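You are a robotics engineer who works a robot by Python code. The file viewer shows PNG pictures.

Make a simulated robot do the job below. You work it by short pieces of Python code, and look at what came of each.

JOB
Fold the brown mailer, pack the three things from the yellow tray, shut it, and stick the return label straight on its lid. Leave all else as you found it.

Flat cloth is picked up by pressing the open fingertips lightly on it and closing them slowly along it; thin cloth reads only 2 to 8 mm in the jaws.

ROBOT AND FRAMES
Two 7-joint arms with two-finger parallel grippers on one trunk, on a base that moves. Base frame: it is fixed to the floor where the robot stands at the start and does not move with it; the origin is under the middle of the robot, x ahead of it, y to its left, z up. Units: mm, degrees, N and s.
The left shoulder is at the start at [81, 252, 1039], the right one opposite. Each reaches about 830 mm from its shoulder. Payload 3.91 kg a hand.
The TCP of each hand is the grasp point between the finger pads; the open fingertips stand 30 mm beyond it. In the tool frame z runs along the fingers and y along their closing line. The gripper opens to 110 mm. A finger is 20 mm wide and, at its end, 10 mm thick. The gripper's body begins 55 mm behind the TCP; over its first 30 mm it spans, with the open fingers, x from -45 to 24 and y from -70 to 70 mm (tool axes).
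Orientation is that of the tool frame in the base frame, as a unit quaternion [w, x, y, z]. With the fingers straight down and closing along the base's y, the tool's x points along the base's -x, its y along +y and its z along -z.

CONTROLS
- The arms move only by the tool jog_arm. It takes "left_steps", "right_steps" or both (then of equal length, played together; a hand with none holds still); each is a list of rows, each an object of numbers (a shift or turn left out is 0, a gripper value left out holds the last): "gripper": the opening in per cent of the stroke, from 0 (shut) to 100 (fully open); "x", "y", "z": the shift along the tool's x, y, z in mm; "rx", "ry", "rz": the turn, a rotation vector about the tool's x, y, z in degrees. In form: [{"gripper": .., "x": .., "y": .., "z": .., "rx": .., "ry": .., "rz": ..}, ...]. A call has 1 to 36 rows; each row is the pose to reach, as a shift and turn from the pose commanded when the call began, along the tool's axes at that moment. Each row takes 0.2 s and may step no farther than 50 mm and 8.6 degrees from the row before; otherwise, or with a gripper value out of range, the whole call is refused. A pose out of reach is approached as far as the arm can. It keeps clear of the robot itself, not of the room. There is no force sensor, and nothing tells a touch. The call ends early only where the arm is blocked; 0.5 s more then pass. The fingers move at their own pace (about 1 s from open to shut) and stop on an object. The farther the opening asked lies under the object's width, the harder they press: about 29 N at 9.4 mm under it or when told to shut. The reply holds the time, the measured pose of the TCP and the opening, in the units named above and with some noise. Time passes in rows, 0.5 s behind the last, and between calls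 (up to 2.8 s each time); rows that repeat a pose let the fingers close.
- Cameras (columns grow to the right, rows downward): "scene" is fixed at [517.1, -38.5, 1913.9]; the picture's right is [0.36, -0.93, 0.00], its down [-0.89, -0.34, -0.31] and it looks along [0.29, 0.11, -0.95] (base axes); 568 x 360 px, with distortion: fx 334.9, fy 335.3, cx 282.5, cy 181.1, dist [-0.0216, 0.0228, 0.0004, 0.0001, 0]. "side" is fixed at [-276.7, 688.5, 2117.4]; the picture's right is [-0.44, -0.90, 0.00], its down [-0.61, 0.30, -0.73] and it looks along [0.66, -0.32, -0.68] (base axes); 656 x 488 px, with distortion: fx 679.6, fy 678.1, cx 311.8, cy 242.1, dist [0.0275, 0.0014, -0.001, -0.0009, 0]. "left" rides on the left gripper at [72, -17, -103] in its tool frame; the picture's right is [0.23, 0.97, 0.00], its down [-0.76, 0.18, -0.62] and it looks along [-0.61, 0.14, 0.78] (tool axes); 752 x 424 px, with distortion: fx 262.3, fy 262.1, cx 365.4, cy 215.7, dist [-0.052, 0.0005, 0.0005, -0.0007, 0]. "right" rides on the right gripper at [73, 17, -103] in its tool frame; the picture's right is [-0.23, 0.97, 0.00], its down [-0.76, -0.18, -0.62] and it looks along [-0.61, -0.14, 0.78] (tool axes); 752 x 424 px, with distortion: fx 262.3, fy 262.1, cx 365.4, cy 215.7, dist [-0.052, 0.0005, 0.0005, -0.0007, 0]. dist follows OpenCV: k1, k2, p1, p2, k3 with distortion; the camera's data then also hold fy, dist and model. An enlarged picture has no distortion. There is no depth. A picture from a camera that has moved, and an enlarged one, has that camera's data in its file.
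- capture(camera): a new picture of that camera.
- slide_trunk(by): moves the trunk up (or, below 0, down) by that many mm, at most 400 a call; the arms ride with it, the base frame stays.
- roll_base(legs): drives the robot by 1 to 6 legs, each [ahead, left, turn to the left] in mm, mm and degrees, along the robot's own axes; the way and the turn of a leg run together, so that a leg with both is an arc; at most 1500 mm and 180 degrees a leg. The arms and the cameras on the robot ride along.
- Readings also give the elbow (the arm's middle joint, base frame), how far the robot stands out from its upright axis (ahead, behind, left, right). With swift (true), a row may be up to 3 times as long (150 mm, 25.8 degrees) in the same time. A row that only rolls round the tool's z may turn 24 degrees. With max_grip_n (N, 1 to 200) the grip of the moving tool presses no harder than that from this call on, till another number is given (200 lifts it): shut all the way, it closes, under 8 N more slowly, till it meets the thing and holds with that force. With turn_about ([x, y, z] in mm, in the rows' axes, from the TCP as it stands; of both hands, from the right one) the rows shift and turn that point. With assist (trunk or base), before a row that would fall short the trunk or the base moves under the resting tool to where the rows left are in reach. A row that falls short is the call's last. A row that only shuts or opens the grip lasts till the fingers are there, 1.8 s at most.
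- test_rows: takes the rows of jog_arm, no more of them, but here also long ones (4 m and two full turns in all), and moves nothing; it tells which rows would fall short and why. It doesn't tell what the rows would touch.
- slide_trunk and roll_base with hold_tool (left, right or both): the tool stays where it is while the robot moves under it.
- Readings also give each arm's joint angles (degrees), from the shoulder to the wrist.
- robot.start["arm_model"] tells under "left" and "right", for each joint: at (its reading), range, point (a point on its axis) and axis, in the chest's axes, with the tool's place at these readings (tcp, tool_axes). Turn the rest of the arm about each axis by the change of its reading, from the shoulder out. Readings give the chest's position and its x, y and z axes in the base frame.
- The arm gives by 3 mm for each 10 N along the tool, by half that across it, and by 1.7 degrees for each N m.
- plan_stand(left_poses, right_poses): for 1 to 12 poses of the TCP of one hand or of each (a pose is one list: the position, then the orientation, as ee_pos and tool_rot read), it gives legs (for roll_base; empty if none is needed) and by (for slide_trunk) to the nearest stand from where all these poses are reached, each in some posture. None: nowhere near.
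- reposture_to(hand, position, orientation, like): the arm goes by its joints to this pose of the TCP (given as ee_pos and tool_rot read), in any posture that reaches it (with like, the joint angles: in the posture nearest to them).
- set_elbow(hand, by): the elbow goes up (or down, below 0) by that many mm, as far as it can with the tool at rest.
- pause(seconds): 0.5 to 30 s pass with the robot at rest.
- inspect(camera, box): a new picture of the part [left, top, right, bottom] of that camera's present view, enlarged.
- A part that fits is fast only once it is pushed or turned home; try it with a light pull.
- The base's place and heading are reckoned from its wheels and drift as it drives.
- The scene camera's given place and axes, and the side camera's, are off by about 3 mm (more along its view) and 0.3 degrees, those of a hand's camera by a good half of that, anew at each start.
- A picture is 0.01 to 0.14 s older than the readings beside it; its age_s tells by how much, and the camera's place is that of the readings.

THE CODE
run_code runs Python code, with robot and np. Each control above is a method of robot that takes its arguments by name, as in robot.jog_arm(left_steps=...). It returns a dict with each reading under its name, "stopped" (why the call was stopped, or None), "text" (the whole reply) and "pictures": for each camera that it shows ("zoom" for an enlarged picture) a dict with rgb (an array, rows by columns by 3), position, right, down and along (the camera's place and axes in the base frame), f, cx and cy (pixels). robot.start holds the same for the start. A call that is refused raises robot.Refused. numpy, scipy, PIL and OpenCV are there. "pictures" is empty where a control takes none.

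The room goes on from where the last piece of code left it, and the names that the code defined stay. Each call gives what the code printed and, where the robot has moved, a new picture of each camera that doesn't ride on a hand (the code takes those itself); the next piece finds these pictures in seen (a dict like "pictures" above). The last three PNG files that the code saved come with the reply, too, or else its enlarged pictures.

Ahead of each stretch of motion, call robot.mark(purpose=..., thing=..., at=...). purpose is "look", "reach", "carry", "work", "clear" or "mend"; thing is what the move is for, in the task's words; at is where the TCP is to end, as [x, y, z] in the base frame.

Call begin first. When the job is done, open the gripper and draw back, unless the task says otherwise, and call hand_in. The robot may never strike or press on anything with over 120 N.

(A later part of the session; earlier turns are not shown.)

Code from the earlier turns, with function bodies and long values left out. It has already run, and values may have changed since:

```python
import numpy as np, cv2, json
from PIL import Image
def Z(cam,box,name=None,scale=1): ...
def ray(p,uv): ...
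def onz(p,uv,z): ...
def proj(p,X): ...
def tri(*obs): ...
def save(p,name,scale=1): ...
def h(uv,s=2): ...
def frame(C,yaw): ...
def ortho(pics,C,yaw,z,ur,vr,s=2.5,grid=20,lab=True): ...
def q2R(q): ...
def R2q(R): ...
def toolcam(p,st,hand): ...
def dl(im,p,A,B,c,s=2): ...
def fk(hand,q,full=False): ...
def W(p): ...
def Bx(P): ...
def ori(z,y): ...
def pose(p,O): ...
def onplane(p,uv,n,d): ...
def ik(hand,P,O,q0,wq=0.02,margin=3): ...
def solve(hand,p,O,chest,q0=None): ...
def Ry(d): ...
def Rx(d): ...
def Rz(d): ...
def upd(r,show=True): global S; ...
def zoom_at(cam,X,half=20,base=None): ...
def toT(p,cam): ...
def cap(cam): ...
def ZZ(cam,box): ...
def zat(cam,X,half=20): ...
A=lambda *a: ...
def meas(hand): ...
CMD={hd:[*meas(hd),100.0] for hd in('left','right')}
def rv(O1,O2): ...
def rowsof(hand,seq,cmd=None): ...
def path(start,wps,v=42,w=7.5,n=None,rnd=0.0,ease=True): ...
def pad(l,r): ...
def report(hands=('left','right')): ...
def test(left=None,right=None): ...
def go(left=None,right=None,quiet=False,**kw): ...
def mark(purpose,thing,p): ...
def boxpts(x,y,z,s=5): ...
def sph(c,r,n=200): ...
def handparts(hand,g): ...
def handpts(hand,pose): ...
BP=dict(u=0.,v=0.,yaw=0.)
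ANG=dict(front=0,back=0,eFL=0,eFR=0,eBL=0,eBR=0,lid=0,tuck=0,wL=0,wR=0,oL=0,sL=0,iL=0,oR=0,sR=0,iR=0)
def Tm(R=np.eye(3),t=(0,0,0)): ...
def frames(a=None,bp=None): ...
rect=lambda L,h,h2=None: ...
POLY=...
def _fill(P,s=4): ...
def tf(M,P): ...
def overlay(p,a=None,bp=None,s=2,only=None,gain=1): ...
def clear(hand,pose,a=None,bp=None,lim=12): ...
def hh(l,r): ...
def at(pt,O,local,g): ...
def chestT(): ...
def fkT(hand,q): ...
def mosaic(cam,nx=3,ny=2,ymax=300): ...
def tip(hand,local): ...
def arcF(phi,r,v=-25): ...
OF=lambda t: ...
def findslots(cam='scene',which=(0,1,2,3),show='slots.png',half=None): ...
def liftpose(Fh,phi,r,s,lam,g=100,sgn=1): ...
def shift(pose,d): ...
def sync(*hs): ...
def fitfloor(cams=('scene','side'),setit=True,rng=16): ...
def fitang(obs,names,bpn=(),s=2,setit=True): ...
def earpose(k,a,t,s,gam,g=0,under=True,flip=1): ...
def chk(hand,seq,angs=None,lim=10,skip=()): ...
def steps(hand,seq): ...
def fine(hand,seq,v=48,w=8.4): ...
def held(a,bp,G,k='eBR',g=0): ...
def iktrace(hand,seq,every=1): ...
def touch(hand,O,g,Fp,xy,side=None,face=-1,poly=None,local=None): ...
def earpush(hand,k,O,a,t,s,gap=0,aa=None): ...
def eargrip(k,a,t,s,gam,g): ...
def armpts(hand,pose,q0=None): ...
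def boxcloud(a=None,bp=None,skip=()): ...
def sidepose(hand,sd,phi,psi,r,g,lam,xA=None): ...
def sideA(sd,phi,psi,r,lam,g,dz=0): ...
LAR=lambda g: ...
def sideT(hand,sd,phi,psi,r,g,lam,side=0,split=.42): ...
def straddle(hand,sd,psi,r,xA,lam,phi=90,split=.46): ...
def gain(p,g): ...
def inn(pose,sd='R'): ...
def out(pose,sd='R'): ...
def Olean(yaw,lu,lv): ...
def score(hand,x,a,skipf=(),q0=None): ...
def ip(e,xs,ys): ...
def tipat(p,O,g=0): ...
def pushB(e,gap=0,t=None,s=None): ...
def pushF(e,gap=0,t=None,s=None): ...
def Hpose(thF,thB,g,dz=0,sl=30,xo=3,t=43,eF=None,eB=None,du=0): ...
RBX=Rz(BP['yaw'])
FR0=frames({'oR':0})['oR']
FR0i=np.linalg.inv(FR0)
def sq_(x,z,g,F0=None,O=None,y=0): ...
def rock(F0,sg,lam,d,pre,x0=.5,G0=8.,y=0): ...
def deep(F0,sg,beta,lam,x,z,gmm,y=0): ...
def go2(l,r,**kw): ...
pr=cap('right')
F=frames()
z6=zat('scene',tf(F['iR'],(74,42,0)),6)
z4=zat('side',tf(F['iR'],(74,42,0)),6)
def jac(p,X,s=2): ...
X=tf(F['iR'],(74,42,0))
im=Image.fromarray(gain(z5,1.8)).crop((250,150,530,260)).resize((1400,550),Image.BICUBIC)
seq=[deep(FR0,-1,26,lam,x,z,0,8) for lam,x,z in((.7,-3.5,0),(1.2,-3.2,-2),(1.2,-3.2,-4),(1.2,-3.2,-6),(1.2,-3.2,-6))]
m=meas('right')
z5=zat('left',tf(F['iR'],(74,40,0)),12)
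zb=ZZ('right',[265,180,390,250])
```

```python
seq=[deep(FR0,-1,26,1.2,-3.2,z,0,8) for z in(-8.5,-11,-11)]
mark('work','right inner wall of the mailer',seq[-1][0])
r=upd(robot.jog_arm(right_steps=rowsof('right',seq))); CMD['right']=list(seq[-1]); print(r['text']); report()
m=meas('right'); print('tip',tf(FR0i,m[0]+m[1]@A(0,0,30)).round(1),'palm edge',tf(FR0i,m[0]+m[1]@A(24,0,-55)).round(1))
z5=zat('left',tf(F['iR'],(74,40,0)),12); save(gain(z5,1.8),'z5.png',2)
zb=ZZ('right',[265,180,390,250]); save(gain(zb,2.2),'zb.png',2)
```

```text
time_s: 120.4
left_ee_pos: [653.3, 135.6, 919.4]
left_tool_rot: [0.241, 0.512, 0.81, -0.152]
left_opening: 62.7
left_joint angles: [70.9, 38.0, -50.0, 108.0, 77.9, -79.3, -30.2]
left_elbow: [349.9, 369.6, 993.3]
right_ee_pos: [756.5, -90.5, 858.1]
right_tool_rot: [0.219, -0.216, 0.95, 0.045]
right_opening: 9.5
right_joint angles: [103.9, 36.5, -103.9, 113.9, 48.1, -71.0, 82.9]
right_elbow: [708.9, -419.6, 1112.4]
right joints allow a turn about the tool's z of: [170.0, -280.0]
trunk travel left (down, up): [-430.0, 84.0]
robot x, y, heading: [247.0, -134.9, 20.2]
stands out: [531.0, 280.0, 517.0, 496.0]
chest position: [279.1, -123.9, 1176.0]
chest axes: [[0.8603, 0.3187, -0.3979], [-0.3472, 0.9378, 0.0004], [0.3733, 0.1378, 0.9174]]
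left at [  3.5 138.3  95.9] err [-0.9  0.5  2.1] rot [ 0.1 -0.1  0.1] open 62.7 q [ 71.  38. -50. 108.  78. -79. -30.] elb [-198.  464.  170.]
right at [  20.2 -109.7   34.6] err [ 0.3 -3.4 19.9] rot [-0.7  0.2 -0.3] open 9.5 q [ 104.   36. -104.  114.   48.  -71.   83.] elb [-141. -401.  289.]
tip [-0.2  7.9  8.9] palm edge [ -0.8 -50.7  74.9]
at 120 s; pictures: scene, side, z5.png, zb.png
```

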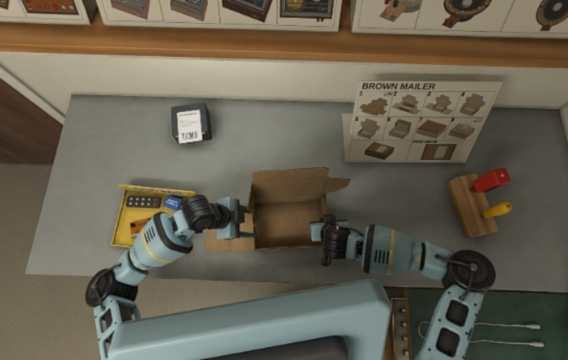

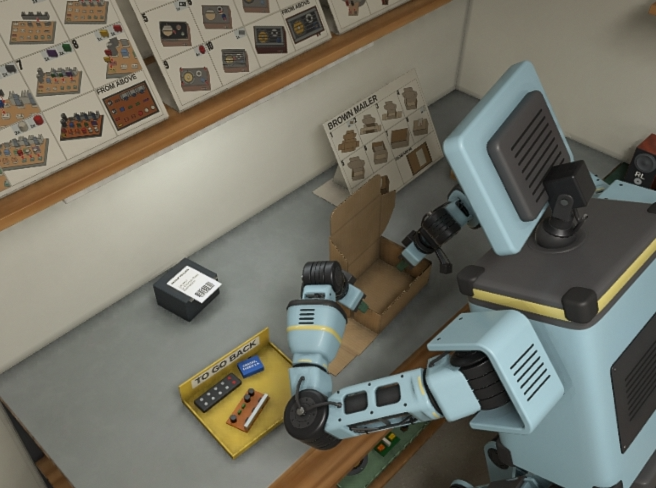

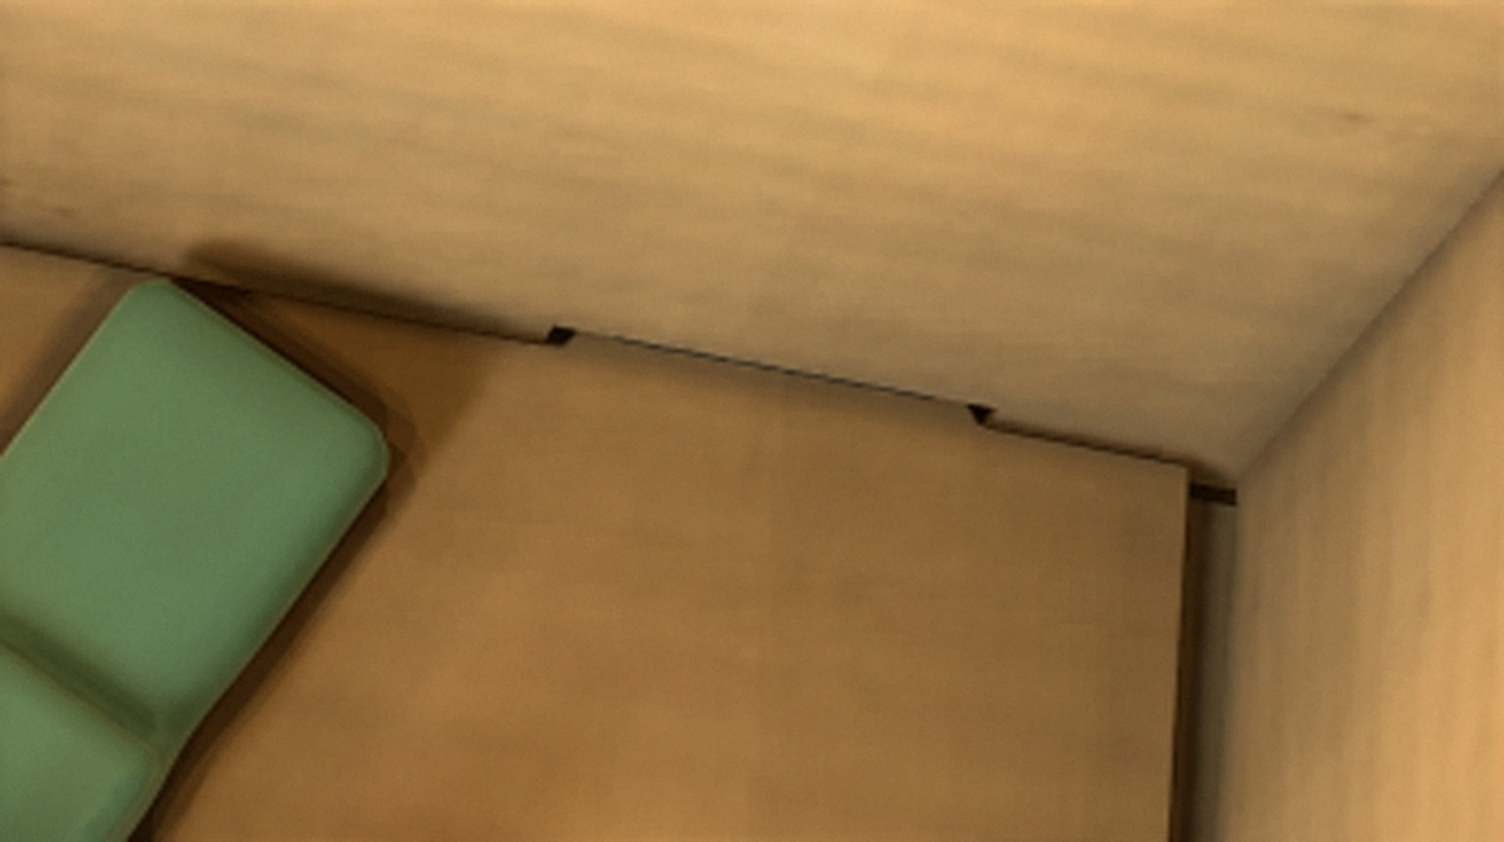

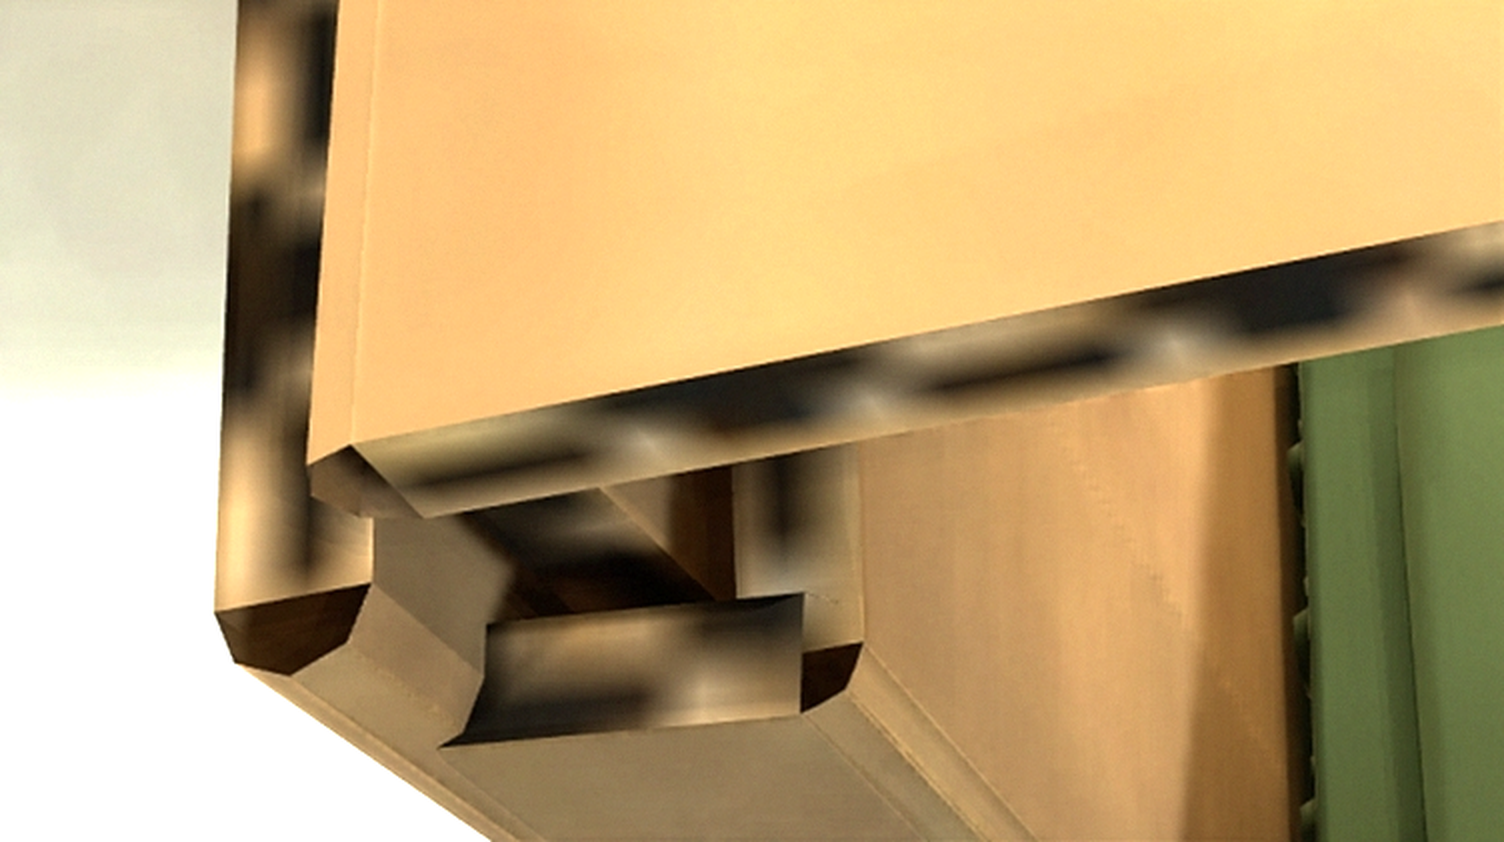

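```python
seq=[deep(FR0,-1,26,1.2,-3.0,-2,0,8),deep(FR0,-1,26,.8,-2.6,8,6,8),deep(FR0,-1,26,0,-2.3,17,18,7),deep(FR0,-1,25,0,-2.3,28,26,2),deep(FR0,-1,24,0,-2.3,36,28,-1)]
mark('clear','right side wall of the mailer',seq[-1][0])
go(None,seq,max_grip_n=200); report(['left'])
z5=zat('left',tf(F['iR'],(74,40,0)),12); save(gain(z5,1.8),'z5.png',2)
z4=zat('side',tf(F['iR'],(50,10,0)),26); save(gain(z4,2),'z4.png',2)
pr=cap('right'); zb=zat('right',tf(F['sR'],(3,-74,0)),30); save(gain(zb,2.2),'zb.png',2)
```

```text
TXT: ["right joints allow a turn about the tool's z of: [170.0, -280.0]"]
right at [  12.7 -109.    62.1] err [ 0.7 -0.5 -0.1] rot [-0.2 -0.2 -0. ] open 28.2 q [ 106.   38. -102.  117.   53.  -73.   82.] elb [-143. -408.  308.]
left at [  7.6 139.1  95.4] err [3.3 1.3 1.6] rot [-0.  -0.2  0. ] open 62.3 q [ 71.  38. -50. 108.  78. -79. -30.] elb [-200.  464.  170.]
at 122 s; pictures: scene, side, z5.png, z4.png, zb.png
```

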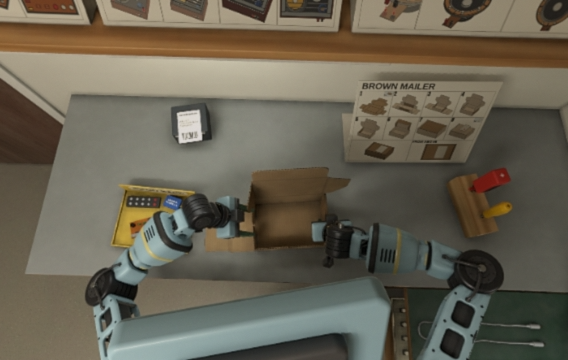

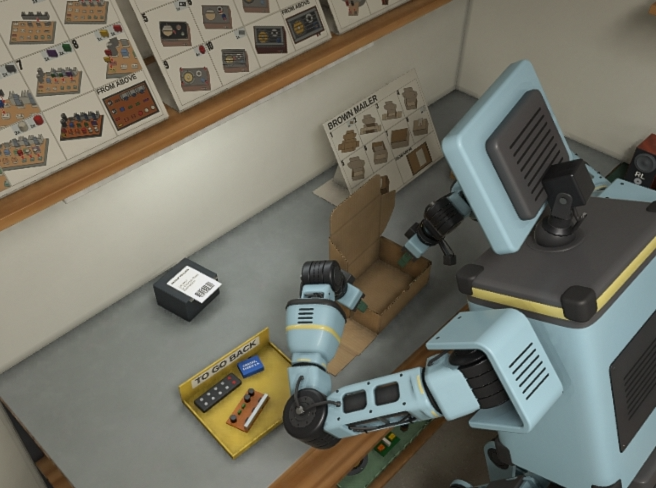

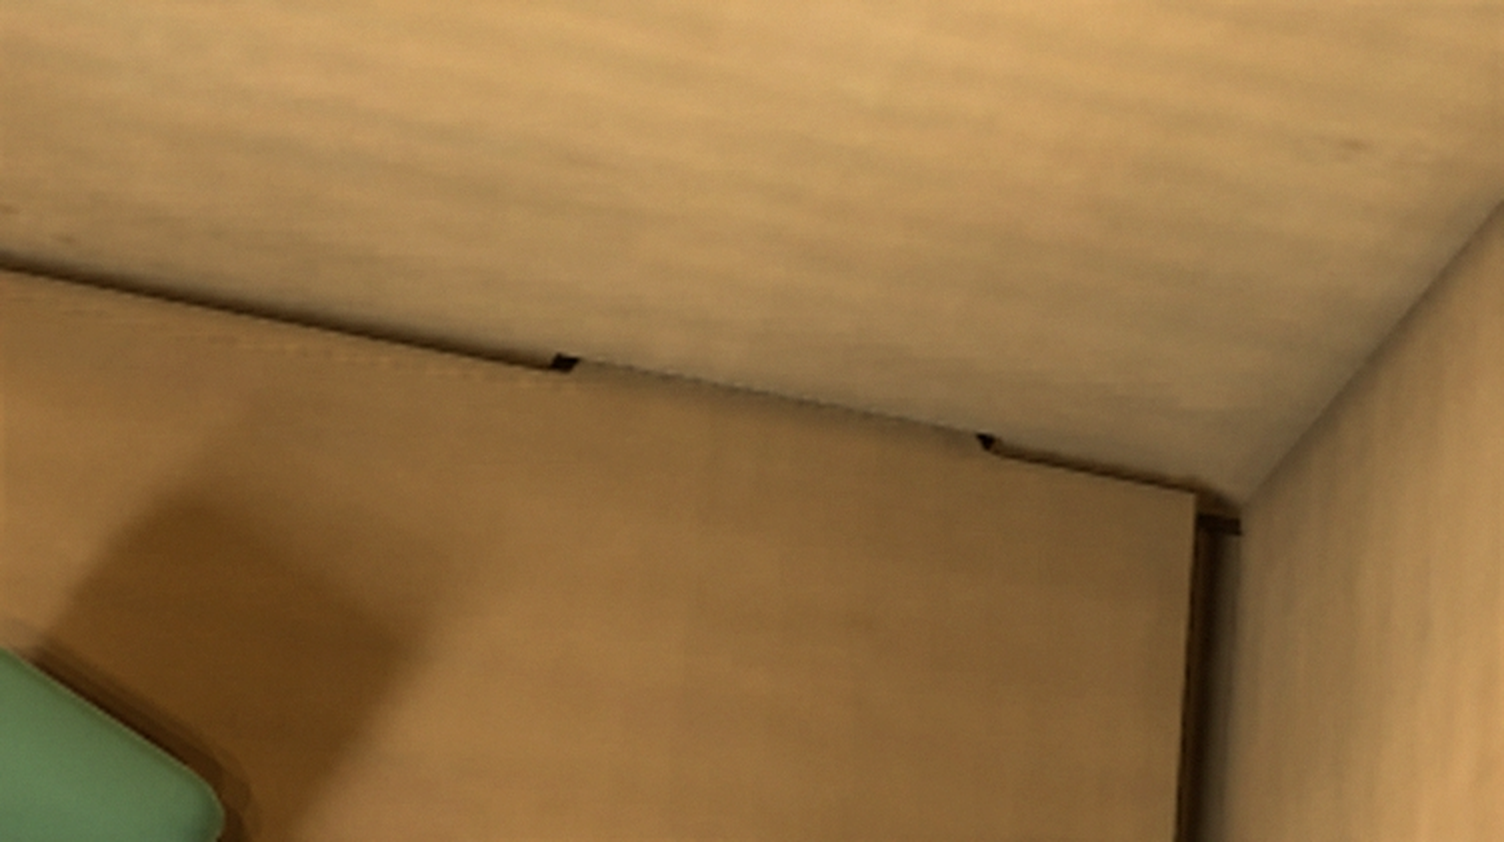

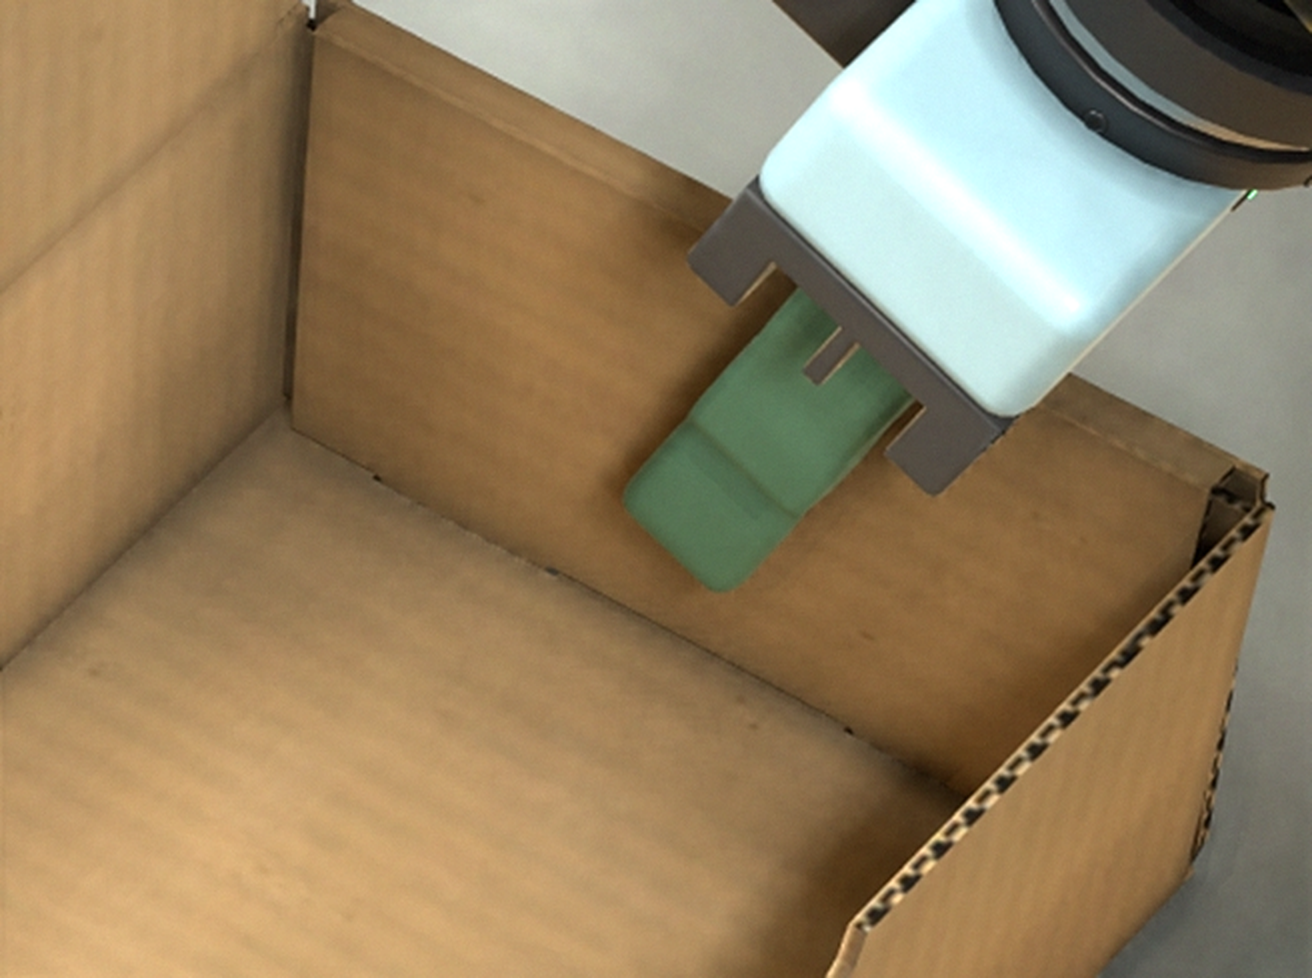

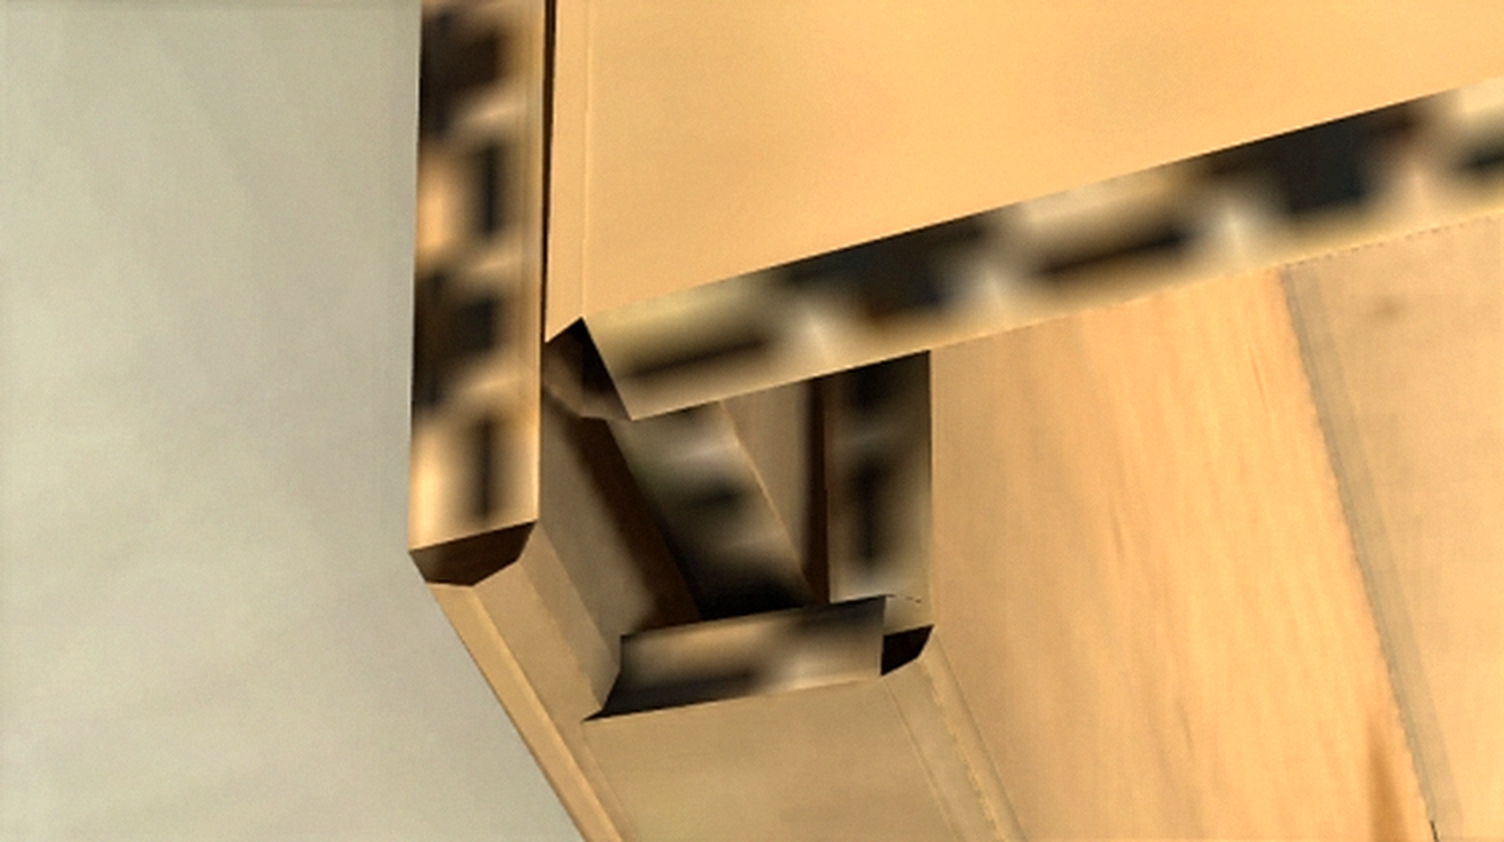

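```python
ANG.update(oR=90,sR=84,iR=96.5,front=88,back=89)
zs=zat('scene',[14,60,30],56); save(overlay(zs,gain=1.4),'zs.png')
def boxp(u,v,w): return A(BP['u'],BP['v'],0)+RBX@A(u,v,w)
def pinR(lu,depth,u=48,v=-58,lv=-6):
    O=Olean(0,lu,lv); x=at(boxp(u,v,0),O,[0,0,30],0)
    C=np.array([[a,b,30] for a in(-10,10) for b in(-10,10)])@O.T+x[0]
    return shift(x,[0,0,-C[:,2].min()-depth])
def lidangle(x,back=84):
    f,b=handpts('right',x); P=np.vstack([f,b])
    for la in np.arange(10,-100,-1.):
        Q=tf(np.linalg.inv(frames({'back':back,'lid':la})['lid']),P); m=(Q[:,0]>1)&(abs(Q[:,1])<172)
        if (Q[m,2]>1.25).all(): return la
for lu in(-17,-8,0,5,10,14):
    x=pinR(lu,0); o=[]
    for bk in(84,88):
        la=lidangle(x,bk); F=frames({'back':bk,'lid':la}); Wp=tf(np.linalg.inv(F['floor']),tf(F['wL'],POLY['wL']))
        o.append((bk,la,Wp[:,0].min().round(1)))
    print(lu,o,{k:v for k,v in clear('right',x,{'lid':-60},lim=14).items()})
iktrace('right',[pinR(-17,0),pinR(10,0)])
```

```text
-17 [(84, np.float64(10.0), np.float64(10.7)), (88, np.float64(10.0), np.float64(-2.4))] {'fing:floor': 1.4, 'fing:table': 2.5, 'body:eBR': 11.1, 'body:oR': 3.5, 'body:sR': 1.3, 'body:iR': 3.5}
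-8 [(84, np.float64(10.0), np.float64(10.7)), (88, np.float64(0.0), np.float64(15.8))] {'fing:floor': 1.7, 'fing:table': 2.5, 'body:eBR': 9.5, 'body:oR': 3.6, 'body:sR': 1.9, 'body:iR': 3.7}
0 [(84, np.float64(-16.0), np.float64(48.3)), (88, np.float64(-30.0), np.float64(58.5))] {'fing:floor': 1.3, 'fing:table': 2.5, 'body:back': 8.1, 'body:eBR': 7.4, 'body:lid': 8.6, 'body:wR': 9.3, 'body:oR': 5.5, 'body:sR': 4.6, 'body:iR': 5.5}
5 [(84, np.float64(-35.0), np.float64(72.3)), (88, np.float64(-47.0), np.float64(71.7))] {'fing:floor': 1.7, 'fing:back': 13.9, 'fing:table': 2.5, 'body:back': 3.9, 'body:eBR': 5.6, 'body:lid': 3.7, 'body:wR': 3.2, 'body:oR': 4.4, 'body:sR': 3.5, 'body:iR': 4.9}
10 [(84, np.float64(-70.0), np.float64(86.2)), (88, np.float64(-90.0), np.float64(81.4))] {'fing:floor': 2.1, 'fing:back': 7.9, 'fing:lid': 9.0, 'fing:table': 2.5, 'body:back': 3.2, 'body:eBR': 4.9, 'body:lid': 0.7, 'body:wR': 1.6, 'body:oR': 3.9, 'body:sR': 3.4, 'body:iR': 4.8}
Traceback (most recent call last):
  File "code105", line 17, in <module>
    la=lidangle(x,bk); F=frames({'back':bk,'lid':la}); Wp=tf(np.linalg.inv(F['floor']),tf(F['wL'],POLY['wL']))
                         ~~~~~~^^^^^^^^^^^^^^^^^^^^^^
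  File "code19", line 82, in frames
    ch('lid','back',(76.7,0,0),0);ch('tuck','lid',(149.7,0,0),0);ch('wL','lid',(0,105,0),90);ch('wR','lid',(0,-105,0),-90)
    ~~^^^^^^^^^^^^^^^^^^^^^^^^^^^
  File "code19", line 79, in ch
    def ch(n,par,t,yaw): F[n]=F[par]@Tm(Rz(yaw),t)@Tm(Ry(-a[n]))
                                                         ^^^^^
TypeError: bad operand type for unary -: 'NoneType'
at 122 s; pictures: zs.png
```

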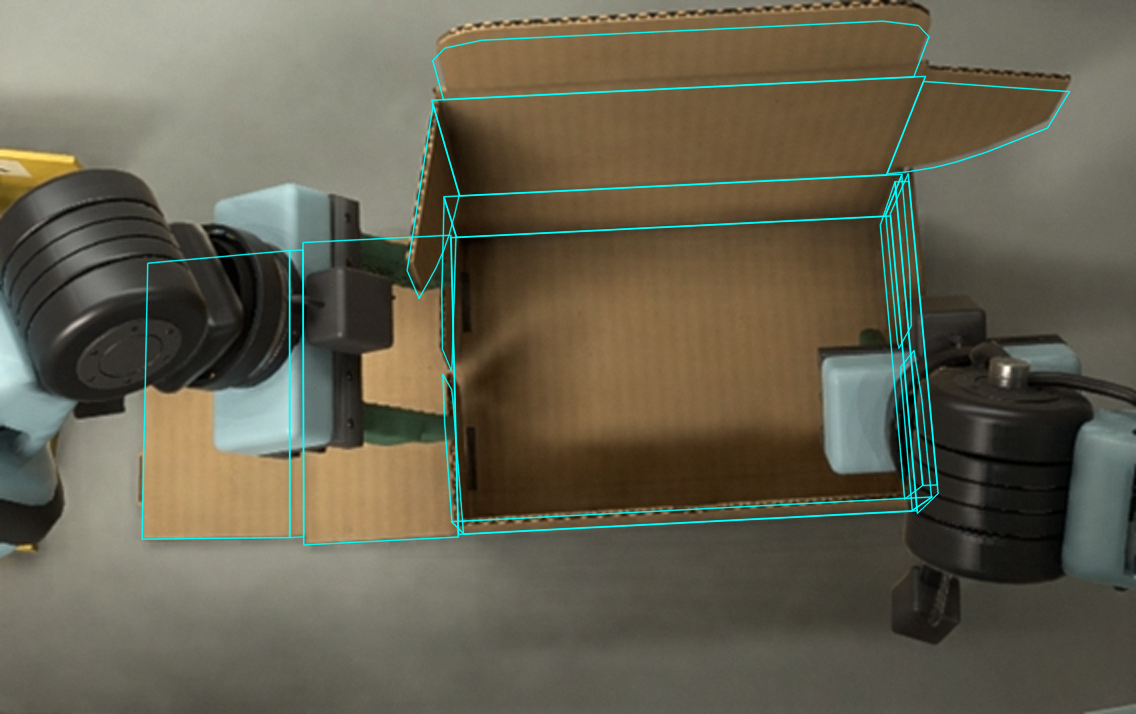

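```python
fitang([(zs,(304,545),'oL',(77.5,78,0)),(zs,(143,539),'iL',(74,71,0)),(zs,(149,263),'iL',(74,-71,0)),(zs,(910,171),'oR',(77.5,78,0)),(zs,(456,523),'front',(76.7,-112.7,0)),(zs,(445,195),'back',(76.7,112.7,0)),(zs,(928,66),'lid',(149.7,-105,0)),(zs,(1071,76),'wR',(67.5,119,0))],['front','back','lid'],('u','v','yaw'))
RBX=Rz(BP['yaw'])
def pinR(lu,depth,u=60,v=-50,lv=0):
    O=Olean(0,lu,lv); x=at(boxp(u,v,0),O,[0,0,30],0)
    C=np.array([[a,b,30] for a in(-10,10) for b in(-10,10)])@O.T+x[0]
    return shift(x,[0,0,-C[:,2].min()-depth])
for lu in(-14,0,2,4):
    x=pinR(lu,0); o=[]
    for bk in(84,88):
        la=lidangle(x,bk); F=frames({'back':bk,'lid':la}); Wp=tf(np.linalg.inv(F['floor']),tf(F['wL'],POLY['wL']))
        o.append((bk,float(la),float(Wp[:,0].min().round(1))))
    print(lu,o,{k:v for k,v in clear('right',x,{'lid':-60},lim=14).items()})
DU=12
def LA(*x): p,a=sideA('L',*x); return shift(p,RBX@A(DU,0,0)),a
def LT(*x,**k): p,a=sideT('left','L',*x,**k); return shift(p,RBX@A(DU,0,0)),a
def LS(*x): p,a=straddle('left','L',*x); return shift(p,RBX@A(DU,0,0)),a
roll=[LA(*x) for x in((0,0,77.5,3,68),(32,28,70,19,68),(55,32,53,28,58),(73,41,50,30,46),(90,62,48,30,32))]+[LT(90,70,47,0,22),LT(90,70,47,13,66,side=1),LS(100,45,8,12,90,.32),LS(140,45,3,6,90,.32),LS(170,45,3,0,90,.32)]
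pin=pinR(3,0)
print(hh([x for x,a in roll],[pin]))
chk('left',[x for x,a in roll],[{**a,'lid':-48,'back':85} for x,a in roll],14,('fing:iL','fing:oL','fing:sL'))
iktrace('left',[x for x,a in roll],2); iktrace('right',[pinR(-14,0),pin])
```

```text
{'front': 87.2, 'back': 88.4, 'lid': -0.6, 'u': 16.3, 'v': 4.3, 'yaw': 5.0} res mm [ 1.2 -0.3  0.8  0.1  0.1  0.1 -0.2  0.1 -0.8  0.   0.2 -0.4 -0.9 -1.3 -0.5  1.8]
-14 [(84, 10.0, 10.7), (88, 0.0, 15.8)] {'fing:floor': 1.6, 'fing:back': 7.4, 'fing:table': 2.5, 'body:oR': 12.9, 'body:sR': 6.1, 'body:iR': 6.1}
0 [(84, -34.0, 71.6), (88, -44.0, 69.9)] {'fing:floor': 1.3, 'fing:back': 6.8, 'fing:lid': 10.3, 'fing:table': 2.5, 'body:back': 6.7, 'body:lid': 6.1, 'body:wR': 6.3, 'body:sR': 9.8, 'body:iR': 9.8}
2 [(84, -39.0, 74.7), (88, -49.0, 72.9)] {'fing:floor': 1.5, 'fing:back': 6.3, 'fing:lid': 8.4, 'fing:table': 2.5, 'body:back': 4.2, 'body:lid': 4.1, 'body:wR': 4.6, 'body:sR': 9.9, 'body:iR': 9.9}
4 [(84, -45.0, 78.2), (88, -55.0, 75.2)] {'fing:floor': 1.6, 'fing:back': 3.9, 'fing:lid': 6.8, 'fing:table': 2.5, 'body:back': 1.6, 'body:lid': 1.8, 'body:wR': 2.9, 'body:sR': 9.7, 'body:iR': 9.7}
[186. 141. 101.  68.  35.  58.  64.  58.  53.  54.]
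   0 {'fing:table': -0.5}
   7 {'fing:eFL': 12.4, 'fing:eBL': 7.3}
   8 {'fing:eFL': 9.2, 'fing:eBL': 2.3}
   9 {'fing:eFL': 8.8, 'fing:eBL': 2.2}
   0 [ 77.  43. -63. 104.  66. -93.  58.] 0.0 [-199.  486.  200.]
   2 [ 87.  42. -58. 108.  87. -83.  65.] 0.0 [-172.  481.  241.]
   4 [ 89.  31. -65. 103.  82. -77.  70.] 0.0 [-139.  428.  234.]
   6 [ 64.  41. -50. 101. 105. -50.  35.] 0.0 [-228.  478.  155.]
   8 [ 99.  28. -85.  97.  79. -84.  75.] 0.0 [-117.  405.  272.]
   9 [102.  25. -91.  96.  79. -86.  76.] 0.0 [-109.  394.  285.]
   0 [103.  21. -99.  89.  67. -72.  68.] 0.0 [-104. -315.  286.]
   1 [104.  14. -97.  70.  86. -80.  52.] 0.0 [ -95. -275.  287.]
at 122 s; pictures: none, as the robot has not moved
```

```python
sync('right'); c=tuple(CMD['right'])
w1=tipat(boxp(-8,-113,92),Olean(0,-21,0),26); w2=tipat(boxp(22,-72,96),Olean(0,-18,0),6); w3=tipat(boxp(48,-52,50),Olean(0,-16,0),0)
rp=path(c,[w1,w2,w3,pinR(-15,-6,58)],rnd=.45,v=36)+[pinR(-14,2),pinR(-13,8)]
chk('right',rp,lim=7); print(steps('right',rp))
mark('reach','floor of the mailer',rp[-1][0]); go(None,rp)
sync('left'); c=tuple(CMD['left'])
x=LA(0,0,80,3,68,7)[0]
l1=shift(c,RBX@A(0,16,12)); l2=(x[0]+RBX@A(0,-25,62),Olean(-35,0,14),66)
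lp=path(c,[l1,l2,shift(x,[0,0,16]),x],rnd=.6,v=36)
rp=[pinR(-13,8)]*2+[pinR(lu,10) for lu in(-9,-5,-1,1.5,3)]
chk('left',lp[1:],lim=9); print(steps('left',lp),len(lp))
mark('reach','left side wall of the mailer',x[0]); go(lp,rp)
ANG.update(back=85,lid=-44,front=84,eFL=82,eBL=81)
zs=zat('scene',[60,90,60],64); zd=zat('side',[70,110,90],70); pl=cap('left')
save(overlay(zs,gain=1.4),'zs.png'); save(overlay(zd,gain=1.3),'zd.png'); save(overlay(pl,gain=1.2),'l.png')
```

```text
7 {'body:lid': 5.4}
   8 {'fing:floor': 1.3, 'fing:table': 0.5, 'body:lid': 1.6, 'body:sR': 5.7, 'body:iR': 5.7}
   9 {'fing:floor': 0.7, 'fing:table': -5.5, 'body:lid': 1.0, 'body:sR': 5.7, 'body:iR': 5.7}
('max step', np.float64(31.2), np.float64(1.8))
TXT: ["right joints allow a turn about the tool's z of: [110.0, -240.0]"]
right at [ 72.2 -41.9  31.5] err [-1.5 -1.   8. ] rot [ 0.2 -0.4 -0.1] open 0.2 q [ 104.   20. -100.   88.   69.  -71.   68.] elb [-104. -311.  292.]
   14 {'fing:iL': 8.3, 'fing:table': 6.5}
('max step', np.float64(14.0), np.float64(7.0)) 16
TXT: ["left joints allow a turn about the tool's z of: [230.0, -120.0]", "right joints allow a turn about the tool's z of: [120.0, -220.0]"]
left at [  4.7 247.8  38.7] err [-2.4 -0.9  2.3] rot [ 0.1  0.2 -0.3] open 73.6 q [  71.   41.  -53.  104.   63. -100.   56.] elb [-206.  478.  178.]
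right at [ 81.1 -40.   34.5] err [-0.9  0.1 14. ] rot [ 0.  -1.6 -0.1] open 0.2 q [103.  14. -96.  72.  84. -80.  53.] elb [ -96. -279.  284.]
at 128 s; pictures: scene, side, zs.png, zd.png, l.png
```

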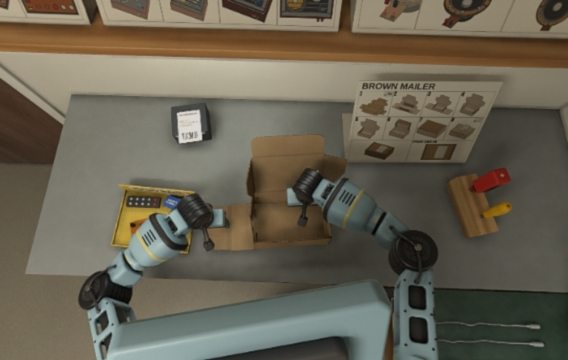

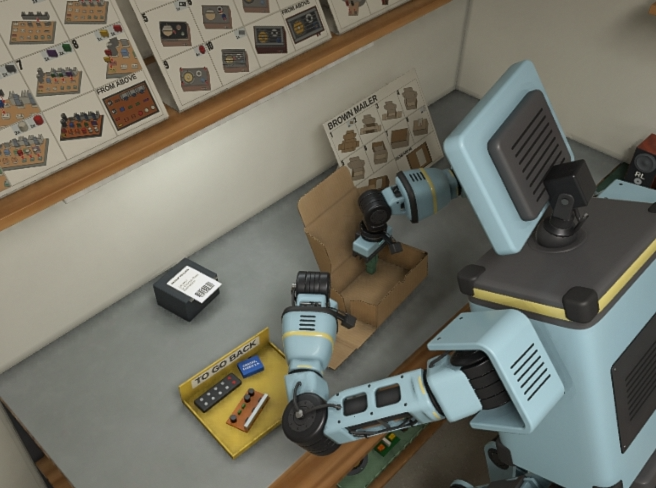

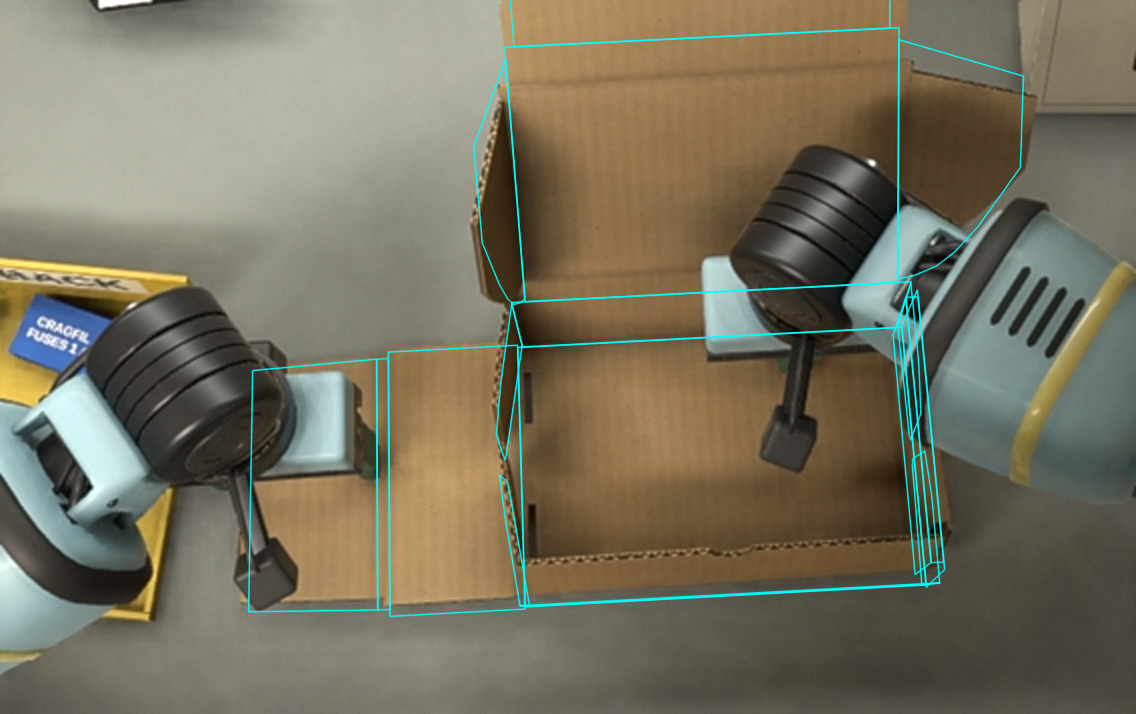

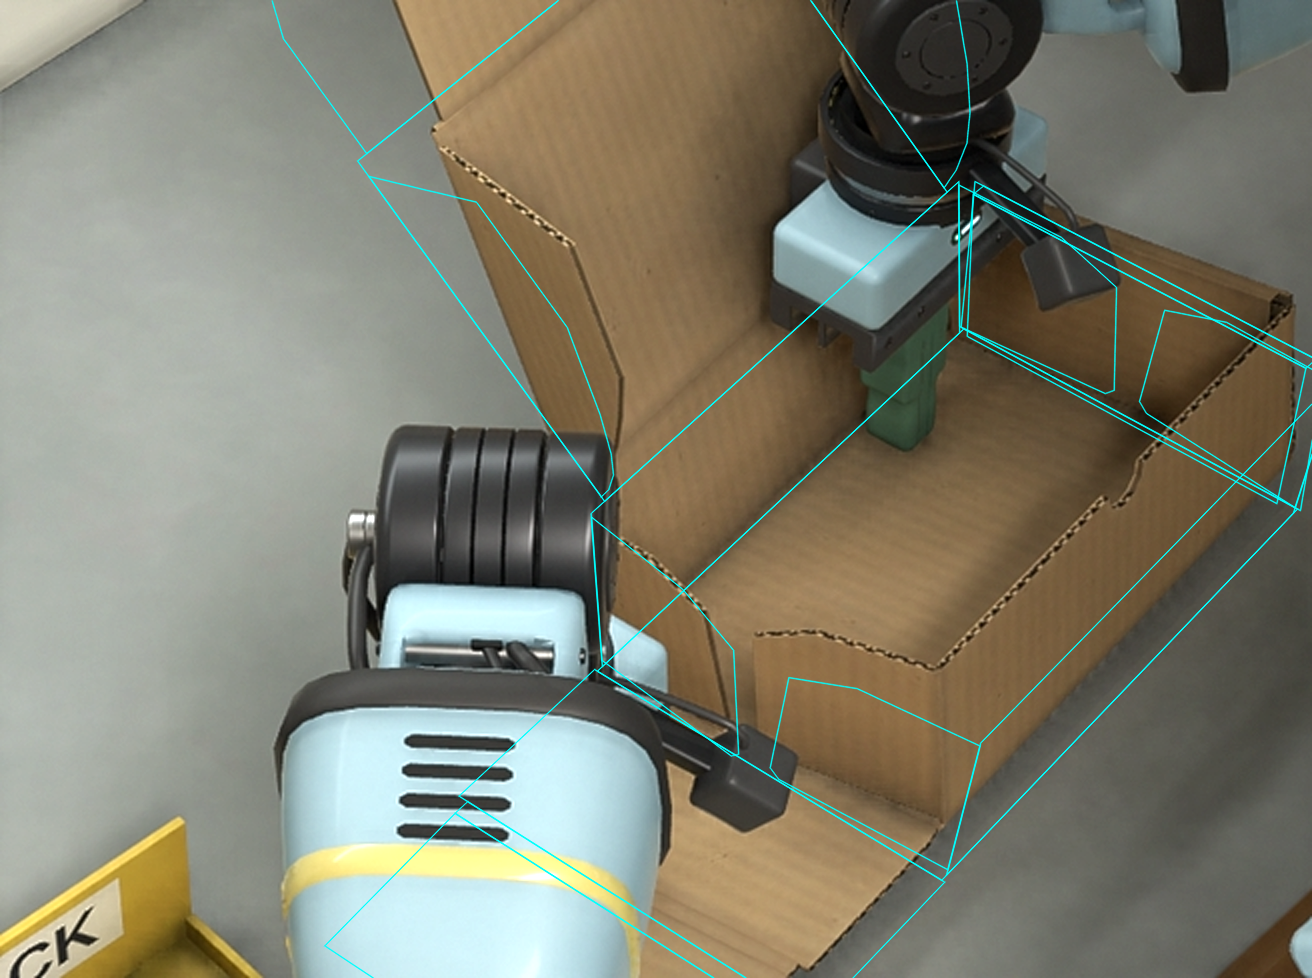

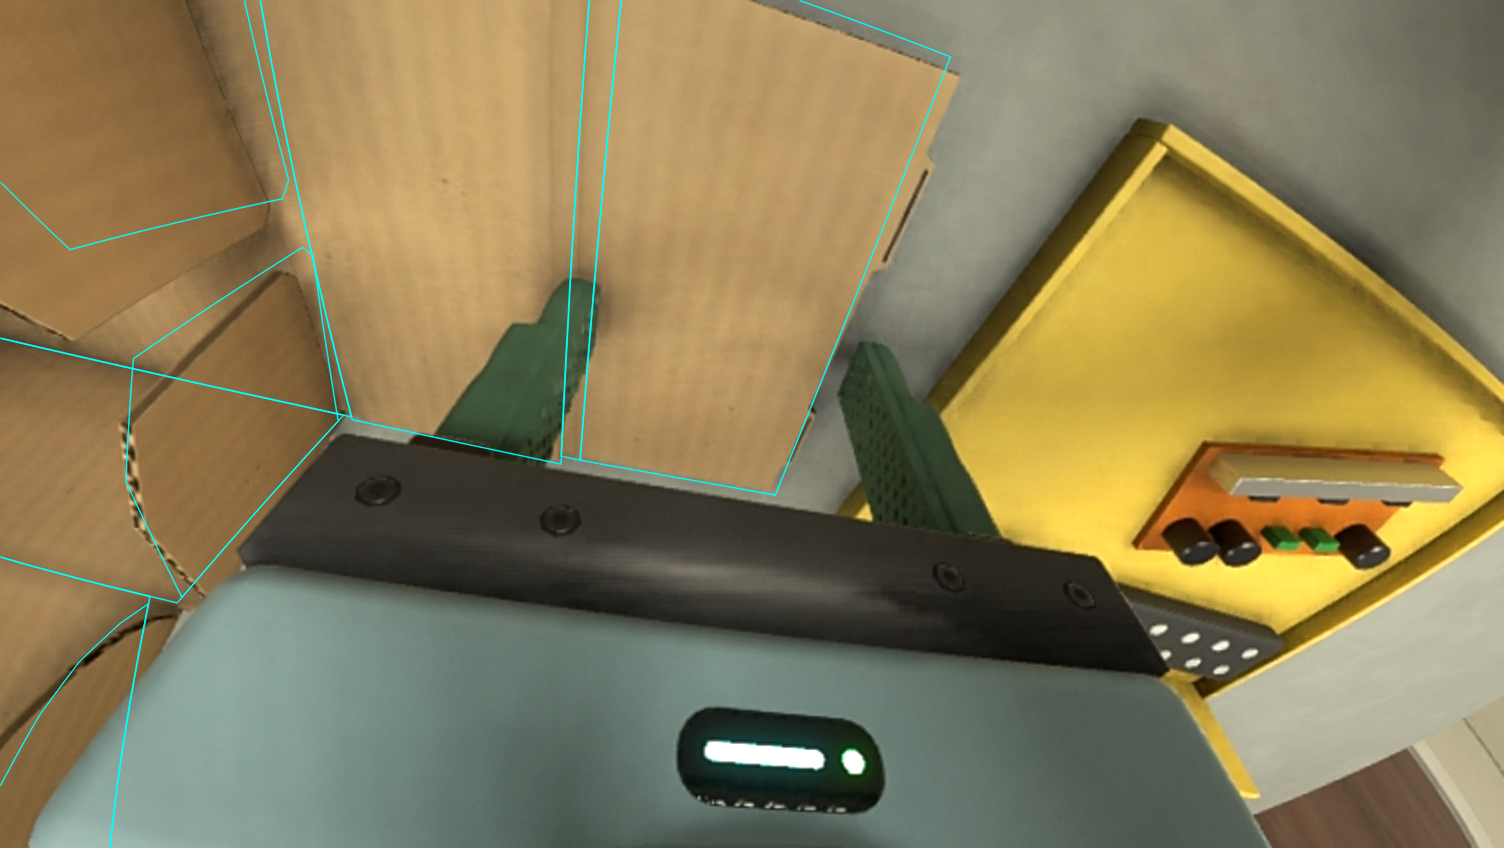

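```python
BP0=dict(BP)
obs=[(zd,(935,668),'front',(76.7,-112.7,0)),(zd,(1290,305),'front',(76.7,112.7,0)),(zd,(938,828),'floor',(-76.7,115.6,0)),(zd,(433,128),'lid',(149.7,105,0)),(zd,(573,245),'wL',(67.5,-119,0)),(zd,(622,378),'wL',(67.5,-66,0)),
(zs,(525,562),'front',(76.7,-112.7,0)),(zs,(912,60),'lid',(149.7,-105,0)),(zs,(1035,96),'wR',(67.5,119,0)),(zs,(505,84),'lid',(149.7,105,0)),(zs,(472,222),'wL',(67.5,-119,0)),(zs,(512,300),'back',(76.7,112.7,0)),(zs,(388,602),'oL',(77.5,78,0)),(zs,(252,371),'iL',(74,-71,0)),(zs,(520,346),'floor',(76.7,115.6,0)),(zs,(240,600),'iL',(74,71,0))]
fitang(obs,['front','back','lid','wL','oL'],('u','v','yaw','ry','w'))
z1=zat('side',meas('right')[0]+A(20,0,60),24); save(gain(z1,1.5),'z1.png',2)
print(clear('right',(meas('right')[0],meas('right')[1],0),lim=12))
save(overlay(zd,gain=1.3),'zd.png')
```

```text
{'front': 88.0, 'back': 91.9, 'lid': -22.6, 'wL': 75.3, 'oL': 1.9, 'u': 21.1, 'v': 2.6, 'yaw': 5.7, 'ry': 8.6, 'w': 10.0} res mm [ 1.4 -0.9  0.5 -0.7  1.2  0.4  0.   3.5 -1.7 -0.7  1.6 -1.  -2.3 -0.9 -0.5  0.5  0.7  1.8 -2.2  1.3 -0.6 -1.1  0.5 -2.8  0.5  1.8  0.5 -2.6 -0.5
 -1.3  2.2  0.8]
{'fing:floor': 3.1, 'fing:back': 11.9, 'fing:table': 6.8, 'body:lid': 0.7, 'body:sR': 10.4, 'body:iR': 10.4}
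at 128 s; pictures: z1.png, zd.png
```

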